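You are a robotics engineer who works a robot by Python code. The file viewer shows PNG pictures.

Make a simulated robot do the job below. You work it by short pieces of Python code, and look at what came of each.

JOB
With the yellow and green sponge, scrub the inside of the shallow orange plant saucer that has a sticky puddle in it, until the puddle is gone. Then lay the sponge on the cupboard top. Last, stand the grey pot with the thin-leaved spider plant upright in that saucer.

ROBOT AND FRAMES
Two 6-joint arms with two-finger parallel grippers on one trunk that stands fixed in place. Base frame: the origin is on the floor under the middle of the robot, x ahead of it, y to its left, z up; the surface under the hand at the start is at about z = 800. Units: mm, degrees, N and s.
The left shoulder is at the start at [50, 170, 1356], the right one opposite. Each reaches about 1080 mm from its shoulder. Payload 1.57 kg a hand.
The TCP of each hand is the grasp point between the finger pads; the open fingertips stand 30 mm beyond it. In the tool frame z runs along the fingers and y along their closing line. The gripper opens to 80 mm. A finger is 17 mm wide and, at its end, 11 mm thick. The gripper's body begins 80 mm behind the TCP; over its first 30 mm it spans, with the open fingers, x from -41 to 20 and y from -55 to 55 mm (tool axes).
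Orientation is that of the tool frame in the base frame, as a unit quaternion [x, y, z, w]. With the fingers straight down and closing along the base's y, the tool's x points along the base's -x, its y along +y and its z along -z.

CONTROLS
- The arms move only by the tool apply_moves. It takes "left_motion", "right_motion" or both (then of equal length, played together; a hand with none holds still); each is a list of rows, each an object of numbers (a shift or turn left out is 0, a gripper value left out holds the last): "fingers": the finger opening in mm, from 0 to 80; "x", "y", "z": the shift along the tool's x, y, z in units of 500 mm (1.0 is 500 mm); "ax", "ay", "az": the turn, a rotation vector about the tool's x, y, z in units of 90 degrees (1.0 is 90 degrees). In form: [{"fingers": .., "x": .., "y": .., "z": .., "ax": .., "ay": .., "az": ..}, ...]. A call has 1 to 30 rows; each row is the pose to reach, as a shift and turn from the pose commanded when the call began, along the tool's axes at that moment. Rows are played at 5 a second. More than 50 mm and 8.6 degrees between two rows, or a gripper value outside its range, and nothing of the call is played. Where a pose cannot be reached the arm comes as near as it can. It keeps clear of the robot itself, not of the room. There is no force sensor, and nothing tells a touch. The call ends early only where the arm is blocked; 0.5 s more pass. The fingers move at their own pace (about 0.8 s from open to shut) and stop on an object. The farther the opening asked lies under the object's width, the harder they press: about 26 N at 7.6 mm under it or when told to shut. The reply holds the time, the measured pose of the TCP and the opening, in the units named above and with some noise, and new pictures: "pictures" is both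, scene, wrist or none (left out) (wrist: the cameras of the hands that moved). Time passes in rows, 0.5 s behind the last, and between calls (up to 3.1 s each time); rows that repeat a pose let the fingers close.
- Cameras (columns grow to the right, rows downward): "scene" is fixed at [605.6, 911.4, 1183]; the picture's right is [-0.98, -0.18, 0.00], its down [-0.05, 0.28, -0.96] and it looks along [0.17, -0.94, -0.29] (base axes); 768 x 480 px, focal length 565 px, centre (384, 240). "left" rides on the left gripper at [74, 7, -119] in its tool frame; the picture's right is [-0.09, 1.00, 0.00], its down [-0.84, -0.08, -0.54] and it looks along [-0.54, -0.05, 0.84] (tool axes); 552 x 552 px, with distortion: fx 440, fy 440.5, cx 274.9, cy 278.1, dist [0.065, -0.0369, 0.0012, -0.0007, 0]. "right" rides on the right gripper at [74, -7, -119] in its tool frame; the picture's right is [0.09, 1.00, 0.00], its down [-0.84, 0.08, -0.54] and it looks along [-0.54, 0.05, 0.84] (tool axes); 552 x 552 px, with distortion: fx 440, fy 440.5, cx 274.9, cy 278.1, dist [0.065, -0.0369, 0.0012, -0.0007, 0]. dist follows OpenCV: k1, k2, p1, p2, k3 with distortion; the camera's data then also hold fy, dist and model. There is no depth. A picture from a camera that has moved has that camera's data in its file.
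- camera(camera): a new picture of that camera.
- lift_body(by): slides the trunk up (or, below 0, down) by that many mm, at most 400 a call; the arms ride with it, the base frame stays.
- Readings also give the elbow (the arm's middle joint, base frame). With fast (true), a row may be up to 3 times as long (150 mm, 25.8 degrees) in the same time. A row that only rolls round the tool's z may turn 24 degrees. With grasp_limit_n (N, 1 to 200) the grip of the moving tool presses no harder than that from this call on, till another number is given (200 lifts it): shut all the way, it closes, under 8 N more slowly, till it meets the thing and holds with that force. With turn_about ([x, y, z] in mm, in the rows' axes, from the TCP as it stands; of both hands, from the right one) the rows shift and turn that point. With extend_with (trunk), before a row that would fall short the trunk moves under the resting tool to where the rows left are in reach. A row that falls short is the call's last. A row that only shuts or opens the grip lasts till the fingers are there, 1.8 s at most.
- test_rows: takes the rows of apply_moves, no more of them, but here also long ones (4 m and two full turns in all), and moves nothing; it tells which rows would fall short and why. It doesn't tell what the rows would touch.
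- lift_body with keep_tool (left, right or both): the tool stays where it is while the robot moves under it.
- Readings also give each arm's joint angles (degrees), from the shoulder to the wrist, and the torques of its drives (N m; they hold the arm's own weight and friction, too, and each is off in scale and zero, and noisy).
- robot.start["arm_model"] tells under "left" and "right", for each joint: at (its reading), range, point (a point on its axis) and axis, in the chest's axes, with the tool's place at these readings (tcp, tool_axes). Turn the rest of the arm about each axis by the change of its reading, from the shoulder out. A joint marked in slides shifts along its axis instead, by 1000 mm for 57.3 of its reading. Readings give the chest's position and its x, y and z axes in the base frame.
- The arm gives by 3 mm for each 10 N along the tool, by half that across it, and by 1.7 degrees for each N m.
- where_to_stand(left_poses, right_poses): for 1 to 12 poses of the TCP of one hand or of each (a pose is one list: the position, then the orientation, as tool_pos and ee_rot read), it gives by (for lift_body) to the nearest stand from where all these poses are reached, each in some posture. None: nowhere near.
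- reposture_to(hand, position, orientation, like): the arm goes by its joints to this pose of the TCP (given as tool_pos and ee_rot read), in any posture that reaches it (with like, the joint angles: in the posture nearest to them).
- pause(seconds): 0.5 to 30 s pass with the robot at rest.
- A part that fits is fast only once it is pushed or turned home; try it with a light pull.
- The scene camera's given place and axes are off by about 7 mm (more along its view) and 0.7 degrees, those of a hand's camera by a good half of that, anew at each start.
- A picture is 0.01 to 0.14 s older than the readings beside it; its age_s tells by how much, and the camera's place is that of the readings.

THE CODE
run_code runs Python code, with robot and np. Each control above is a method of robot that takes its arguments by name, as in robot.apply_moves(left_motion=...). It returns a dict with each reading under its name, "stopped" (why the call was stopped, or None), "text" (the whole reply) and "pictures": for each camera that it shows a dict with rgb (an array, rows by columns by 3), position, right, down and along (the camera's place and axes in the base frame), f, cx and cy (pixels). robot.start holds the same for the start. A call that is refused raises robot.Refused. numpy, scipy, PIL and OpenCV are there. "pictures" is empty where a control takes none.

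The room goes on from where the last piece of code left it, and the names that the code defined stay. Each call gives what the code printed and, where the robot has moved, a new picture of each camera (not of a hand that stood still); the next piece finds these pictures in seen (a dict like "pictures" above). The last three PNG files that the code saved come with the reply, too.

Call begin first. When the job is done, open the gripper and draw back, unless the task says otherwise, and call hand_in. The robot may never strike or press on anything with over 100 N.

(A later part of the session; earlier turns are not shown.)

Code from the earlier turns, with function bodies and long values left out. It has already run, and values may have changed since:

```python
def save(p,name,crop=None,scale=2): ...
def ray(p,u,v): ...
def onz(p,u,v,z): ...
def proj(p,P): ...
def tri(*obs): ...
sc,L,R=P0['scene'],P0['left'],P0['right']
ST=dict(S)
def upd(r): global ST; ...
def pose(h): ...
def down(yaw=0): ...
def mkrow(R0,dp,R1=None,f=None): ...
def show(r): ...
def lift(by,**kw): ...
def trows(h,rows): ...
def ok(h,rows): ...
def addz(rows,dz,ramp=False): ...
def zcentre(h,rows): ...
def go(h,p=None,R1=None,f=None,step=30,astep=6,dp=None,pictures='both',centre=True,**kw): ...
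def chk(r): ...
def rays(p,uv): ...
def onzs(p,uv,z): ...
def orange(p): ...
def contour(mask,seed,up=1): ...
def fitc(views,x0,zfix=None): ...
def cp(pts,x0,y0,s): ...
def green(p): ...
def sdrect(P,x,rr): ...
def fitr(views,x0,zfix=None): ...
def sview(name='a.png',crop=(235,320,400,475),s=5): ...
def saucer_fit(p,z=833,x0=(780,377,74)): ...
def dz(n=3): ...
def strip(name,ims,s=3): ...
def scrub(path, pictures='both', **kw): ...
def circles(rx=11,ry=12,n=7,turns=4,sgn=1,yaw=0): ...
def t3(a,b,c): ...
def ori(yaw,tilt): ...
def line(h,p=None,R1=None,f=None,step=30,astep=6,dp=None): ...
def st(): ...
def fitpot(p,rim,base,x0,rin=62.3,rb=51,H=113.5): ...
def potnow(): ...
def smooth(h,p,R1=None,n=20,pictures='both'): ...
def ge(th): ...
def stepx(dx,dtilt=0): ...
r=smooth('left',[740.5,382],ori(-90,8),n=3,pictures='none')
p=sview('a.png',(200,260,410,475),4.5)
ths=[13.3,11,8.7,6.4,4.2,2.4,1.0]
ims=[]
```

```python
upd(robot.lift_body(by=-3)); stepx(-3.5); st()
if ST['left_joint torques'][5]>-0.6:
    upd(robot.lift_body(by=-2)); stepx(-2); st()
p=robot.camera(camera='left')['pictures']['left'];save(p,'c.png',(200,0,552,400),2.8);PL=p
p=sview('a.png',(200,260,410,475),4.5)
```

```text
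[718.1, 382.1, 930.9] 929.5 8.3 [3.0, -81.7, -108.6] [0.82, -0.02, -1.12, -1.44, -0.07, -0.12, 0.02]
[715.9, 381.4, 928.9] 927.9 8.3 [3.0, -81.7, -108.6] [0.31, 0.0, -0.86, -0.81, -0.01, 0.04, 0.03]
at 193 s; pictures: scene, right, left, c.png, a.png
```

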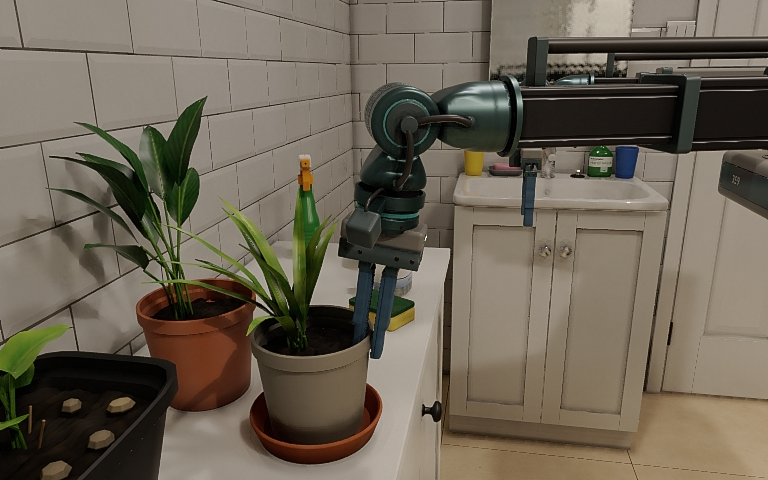

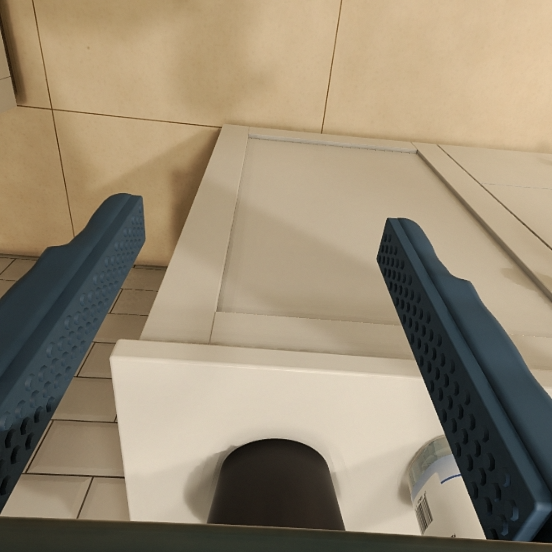

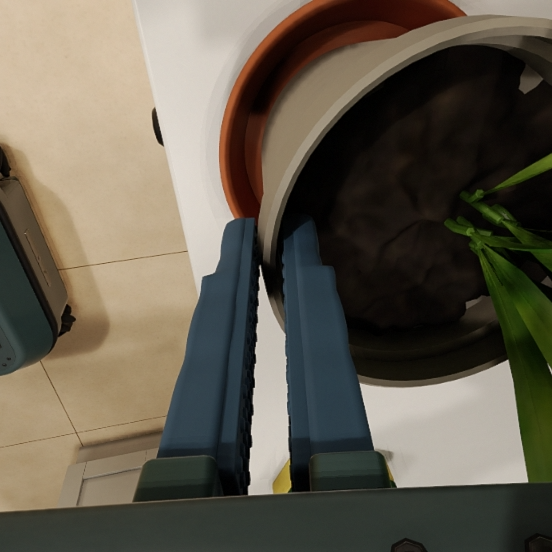

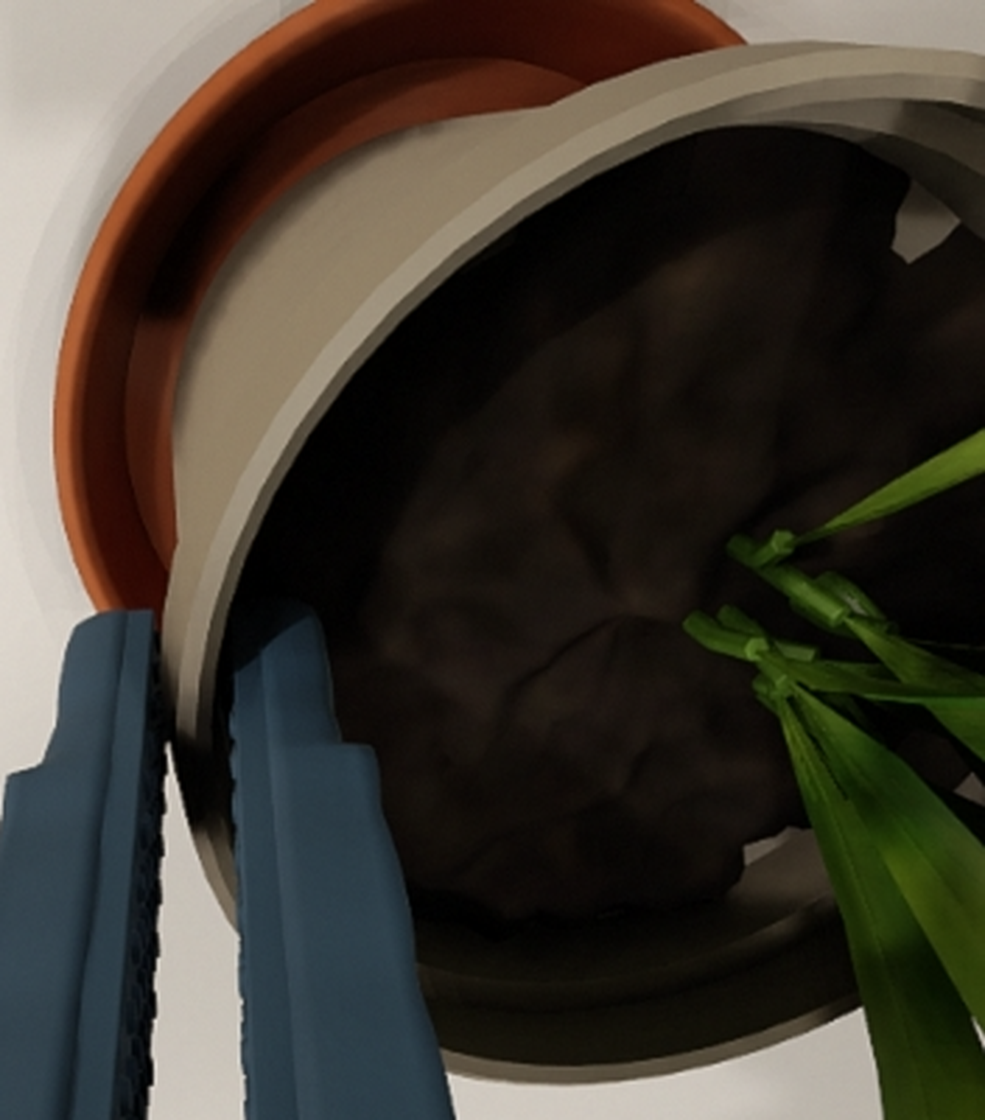

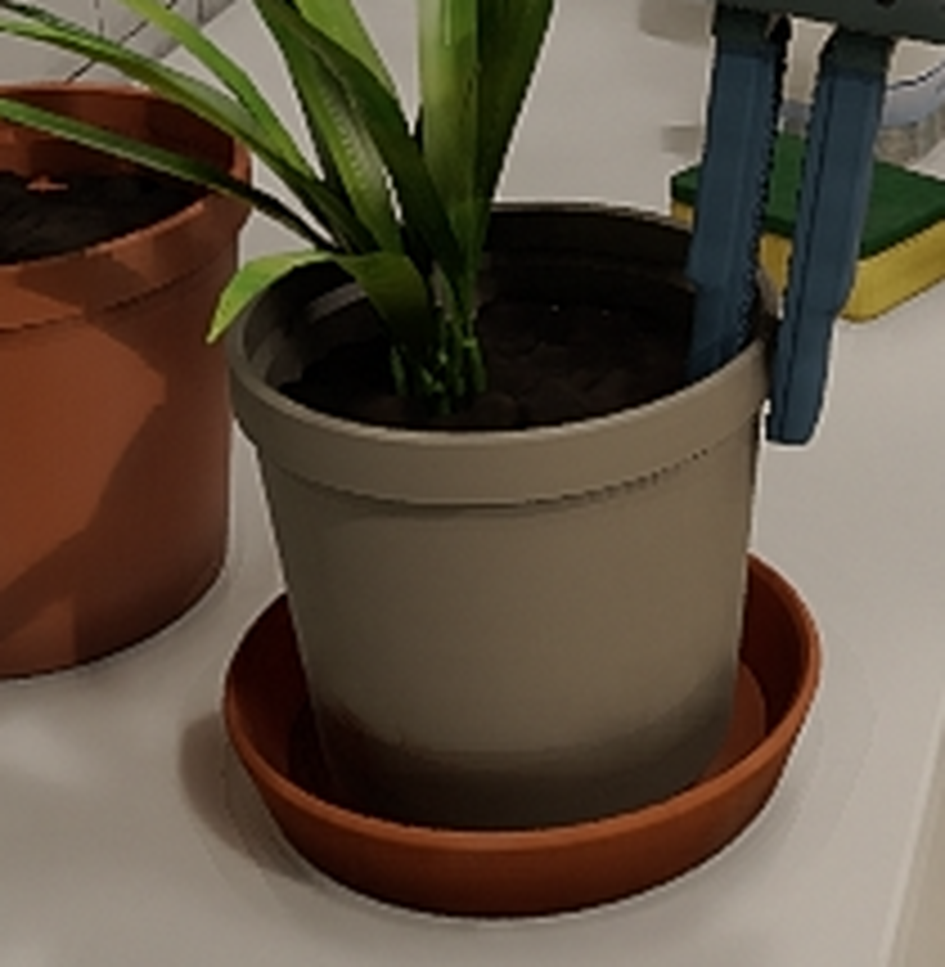

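```python
rim=cp([(197,720),(210,600),(255,490),(330,370),(420,272),(520,195),(650,122),(800,85),(900,75),(980,80),(550,1068),(650,1058),(750,1035),(850,997)],200,0,2.8)
base=cp([(172,430),(185,340),(230,255),(300,185),(390,135)],200,0,2.8)
print(fitpot(PL,rim,base,[780,380,923,0,0]))
r=upd(robot.apply_moves(left_motion=[{'fingers':f} for f in (4,7,10,14,19,24,24)],pictures='both'));st()
save(r['pictures']['left'],'c.png',scale=1)
upd(robot.lift_body(by=15)); st()
upd(robot.lift_body(by=45)); st()
```

```text
(array([777.928, 378.212, 926.722,   0.072,   0.706]), array([777.785, 376.813, 813.23 ]), array([0.001, 0.012, 1.   ]), np.float64(0.6390034556045876))
[716.0, 381.0, 926.8] 925.3 24.5 [2.4, -82.2, -108.4] [0.13, -0.02, -0.07, -0.02, 0.02, 0.15, 0.0]
[715.7, 381.7, 942.3] 942.0 24.5 [2.4, -82.3, -108.4] [-0.07, -0.01, -0.55, -0.4, 0.03, 0.15, -0.01]
[716.2, 381.3, 988.0] 985.5 24.5 [2.4, -82.3, -108.4] [0.35, -0.03, -0.44, -0.35, 0.06, 0.11, -0.05]
at 197 s; pictures: scene, right, left, c.png
```

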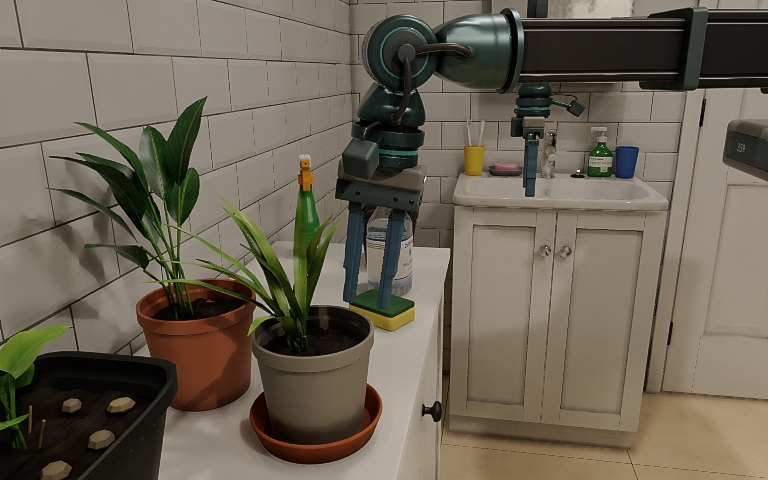

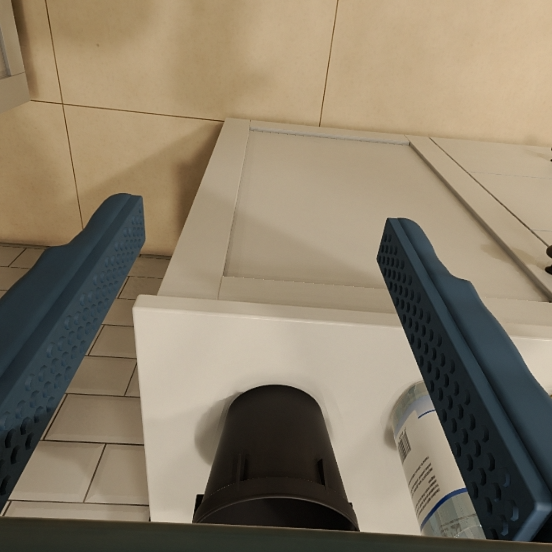

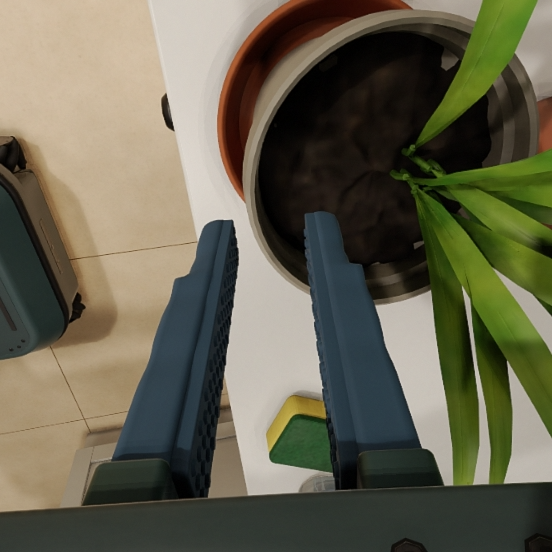

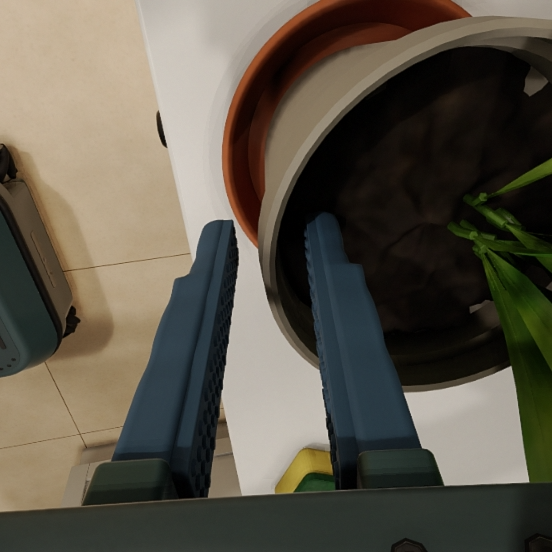

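```python
r=go('left',[630,360],ori(-90,8),step=25,pictures='none')
r=lift(148)
r=go('left',[640,300],down(0),f=80,astep=8)
upd(robot.pause(seconds=3))
F=robot.camera(camera='left')['pictures']['left']
fs=robot.camera(camera='scene')['pictures']['scene']
save(F,'c.png',scale=1.7)
strip('a.png',[sc['rgb'][80:480,0:470],fs['rgb'][80:480,0:470]],1.7)
print(saucer_fit(F))
```

```text
zband [-2, -1, 0, 1, 2]
t 198.1 stopped None
  left [628.6 361.4 987.2] [0.707 0.704 0.051 0.048] w 24.5 q [  19.2    0.     4.8    5.5    2.6  -82.3 -109.7] tq [ 0.35 -0.02 -0.18 -0.1  -0.03  0.04  0.02]
  right [ 517.7 -230.7  985.7] [ 0.     1.     0.    -0.001] w 80.2 q [  7.4   0.    0.8   3.3   0.  -90.1  -7.4] tq [ 0.   -0.03 -0.05 -0.24  0.    0.01  0.01]
  chest [   2.1    0.8 1207.4]
t 200.3 stopped None
  left [ 628.8  361.6 1136.7] [0.707 0.704 0.048 0.049] w 24.5 q [  19.3    0.     4.8    5.5    2.7  -82.5 -109.8] tq [ 0.09 -0.02 -0.32 -0.17  0.04  0.2  -0.01]
  right [ 520.  -231.  1134.6] [ 0.     1.     0.    -0.001] w 80.2 q [  7.4   0.    0.8   3.3   0.  -90.1  -7.4] tq [-0.02 -0.01  0.11 -0.15  0.   -0.02  0.  ]
  chest [   2.1    0.4 1355.6]
  zband [-2, -1, 0, 1, 2]
t 203.0 stopped None
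  left [ 638.9  298.1 1135.8] [-0.002  1.     0.002 -0.001] w 80.0 q [ 12.2   0.    5.5   6.1  -0.2 -90.1 -12. ] tq [ 0.36  0.   -0.42  0.17 -0.03 -0.13 -0.04]
  right [ 520.  -231.2 1134.6] [ 0.     1.     0.    -0.001] w 80.2 q [  7.4   0.    0.8   3.3   0.  -90.1  -7.4] tq [-0.03 -0.01  0.12 -0.08  0.02 -0.03  0.01]
  chest [   2.     0.1 1355.6]
(array([780.085, 378.348,  73.581]), np.float64(0.24), 213)
at 206 s; pictures: scene, right, left, c.png, a.png
```

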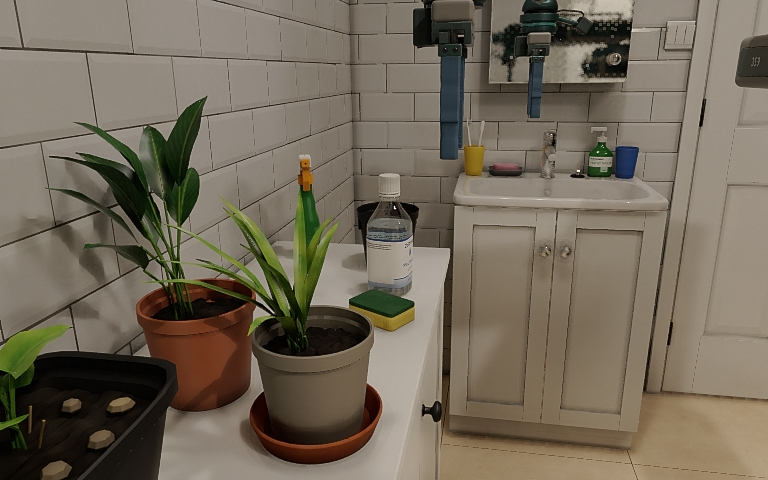

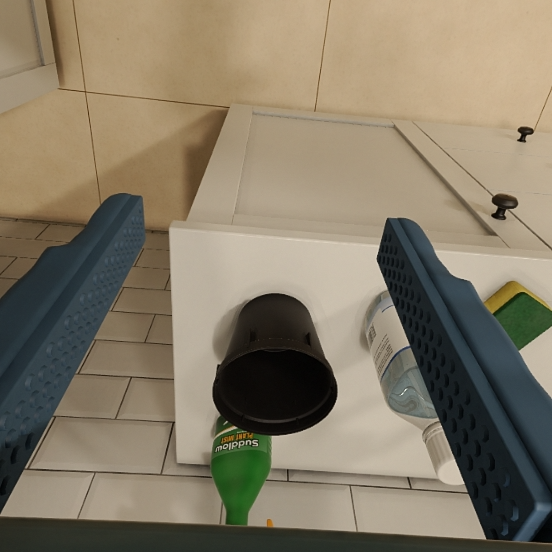

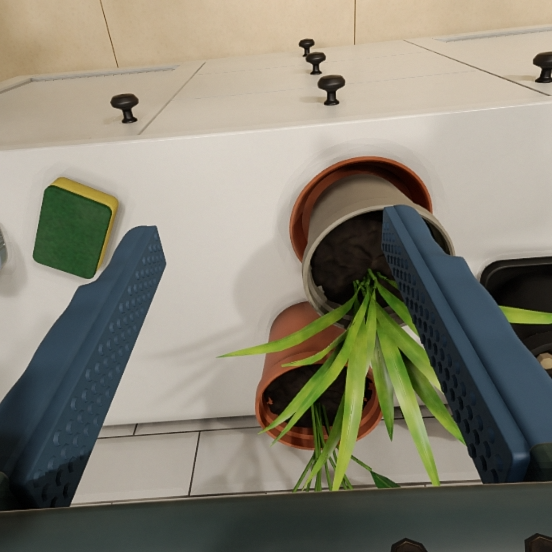

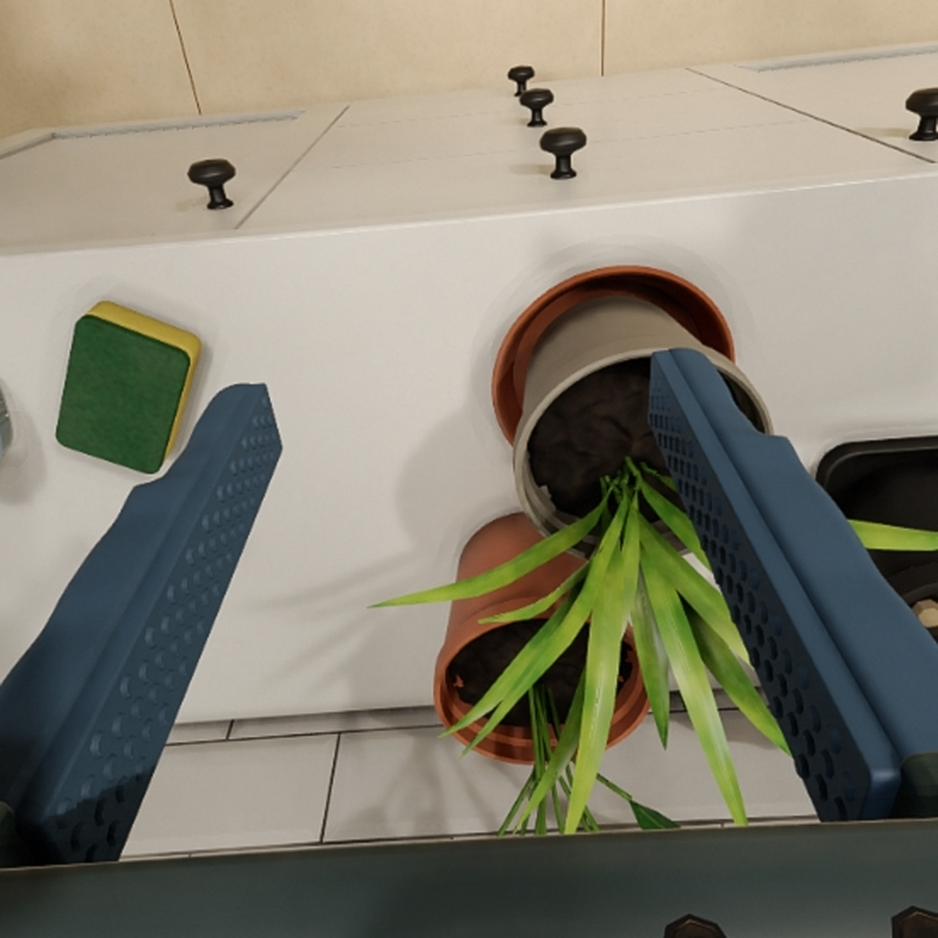

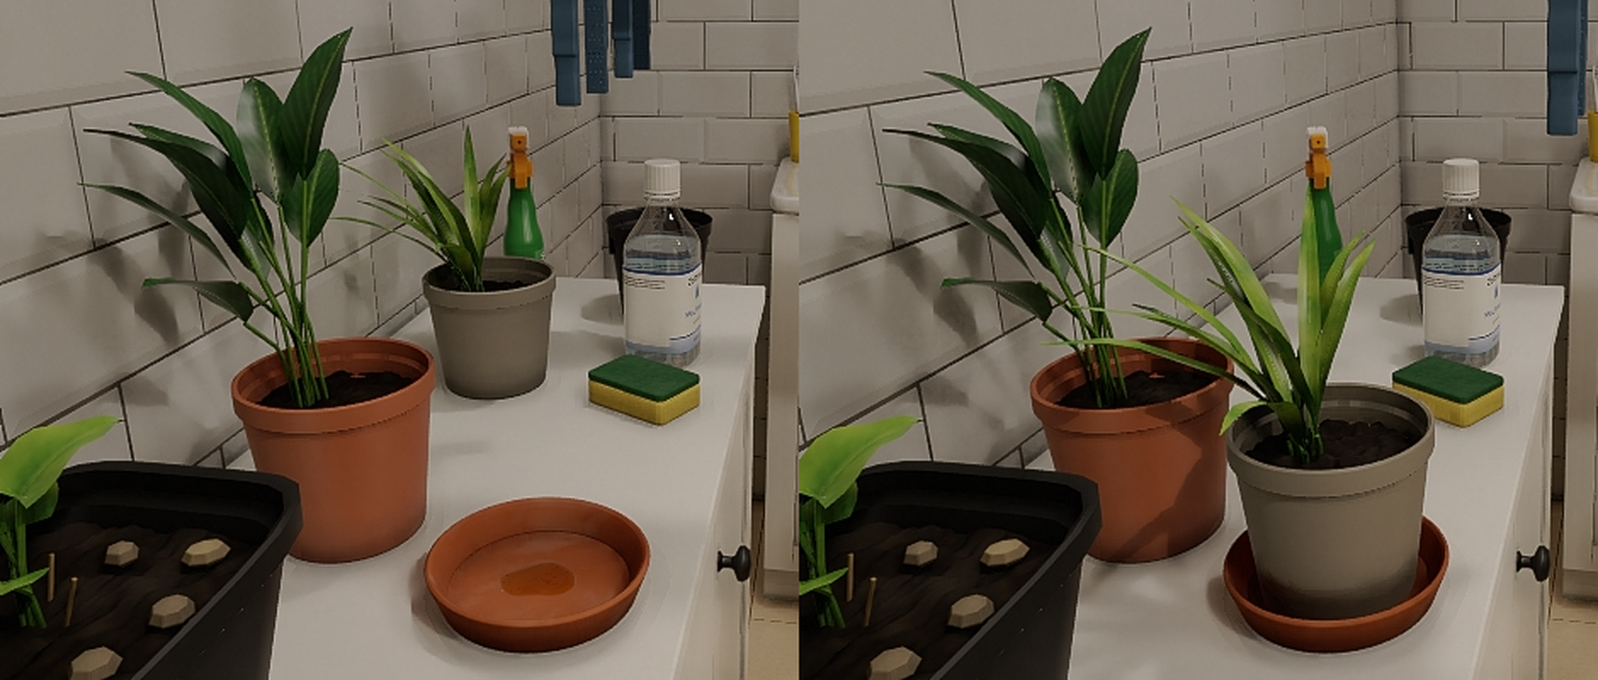

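Request:
hand_in()

```text
Handed in.
```

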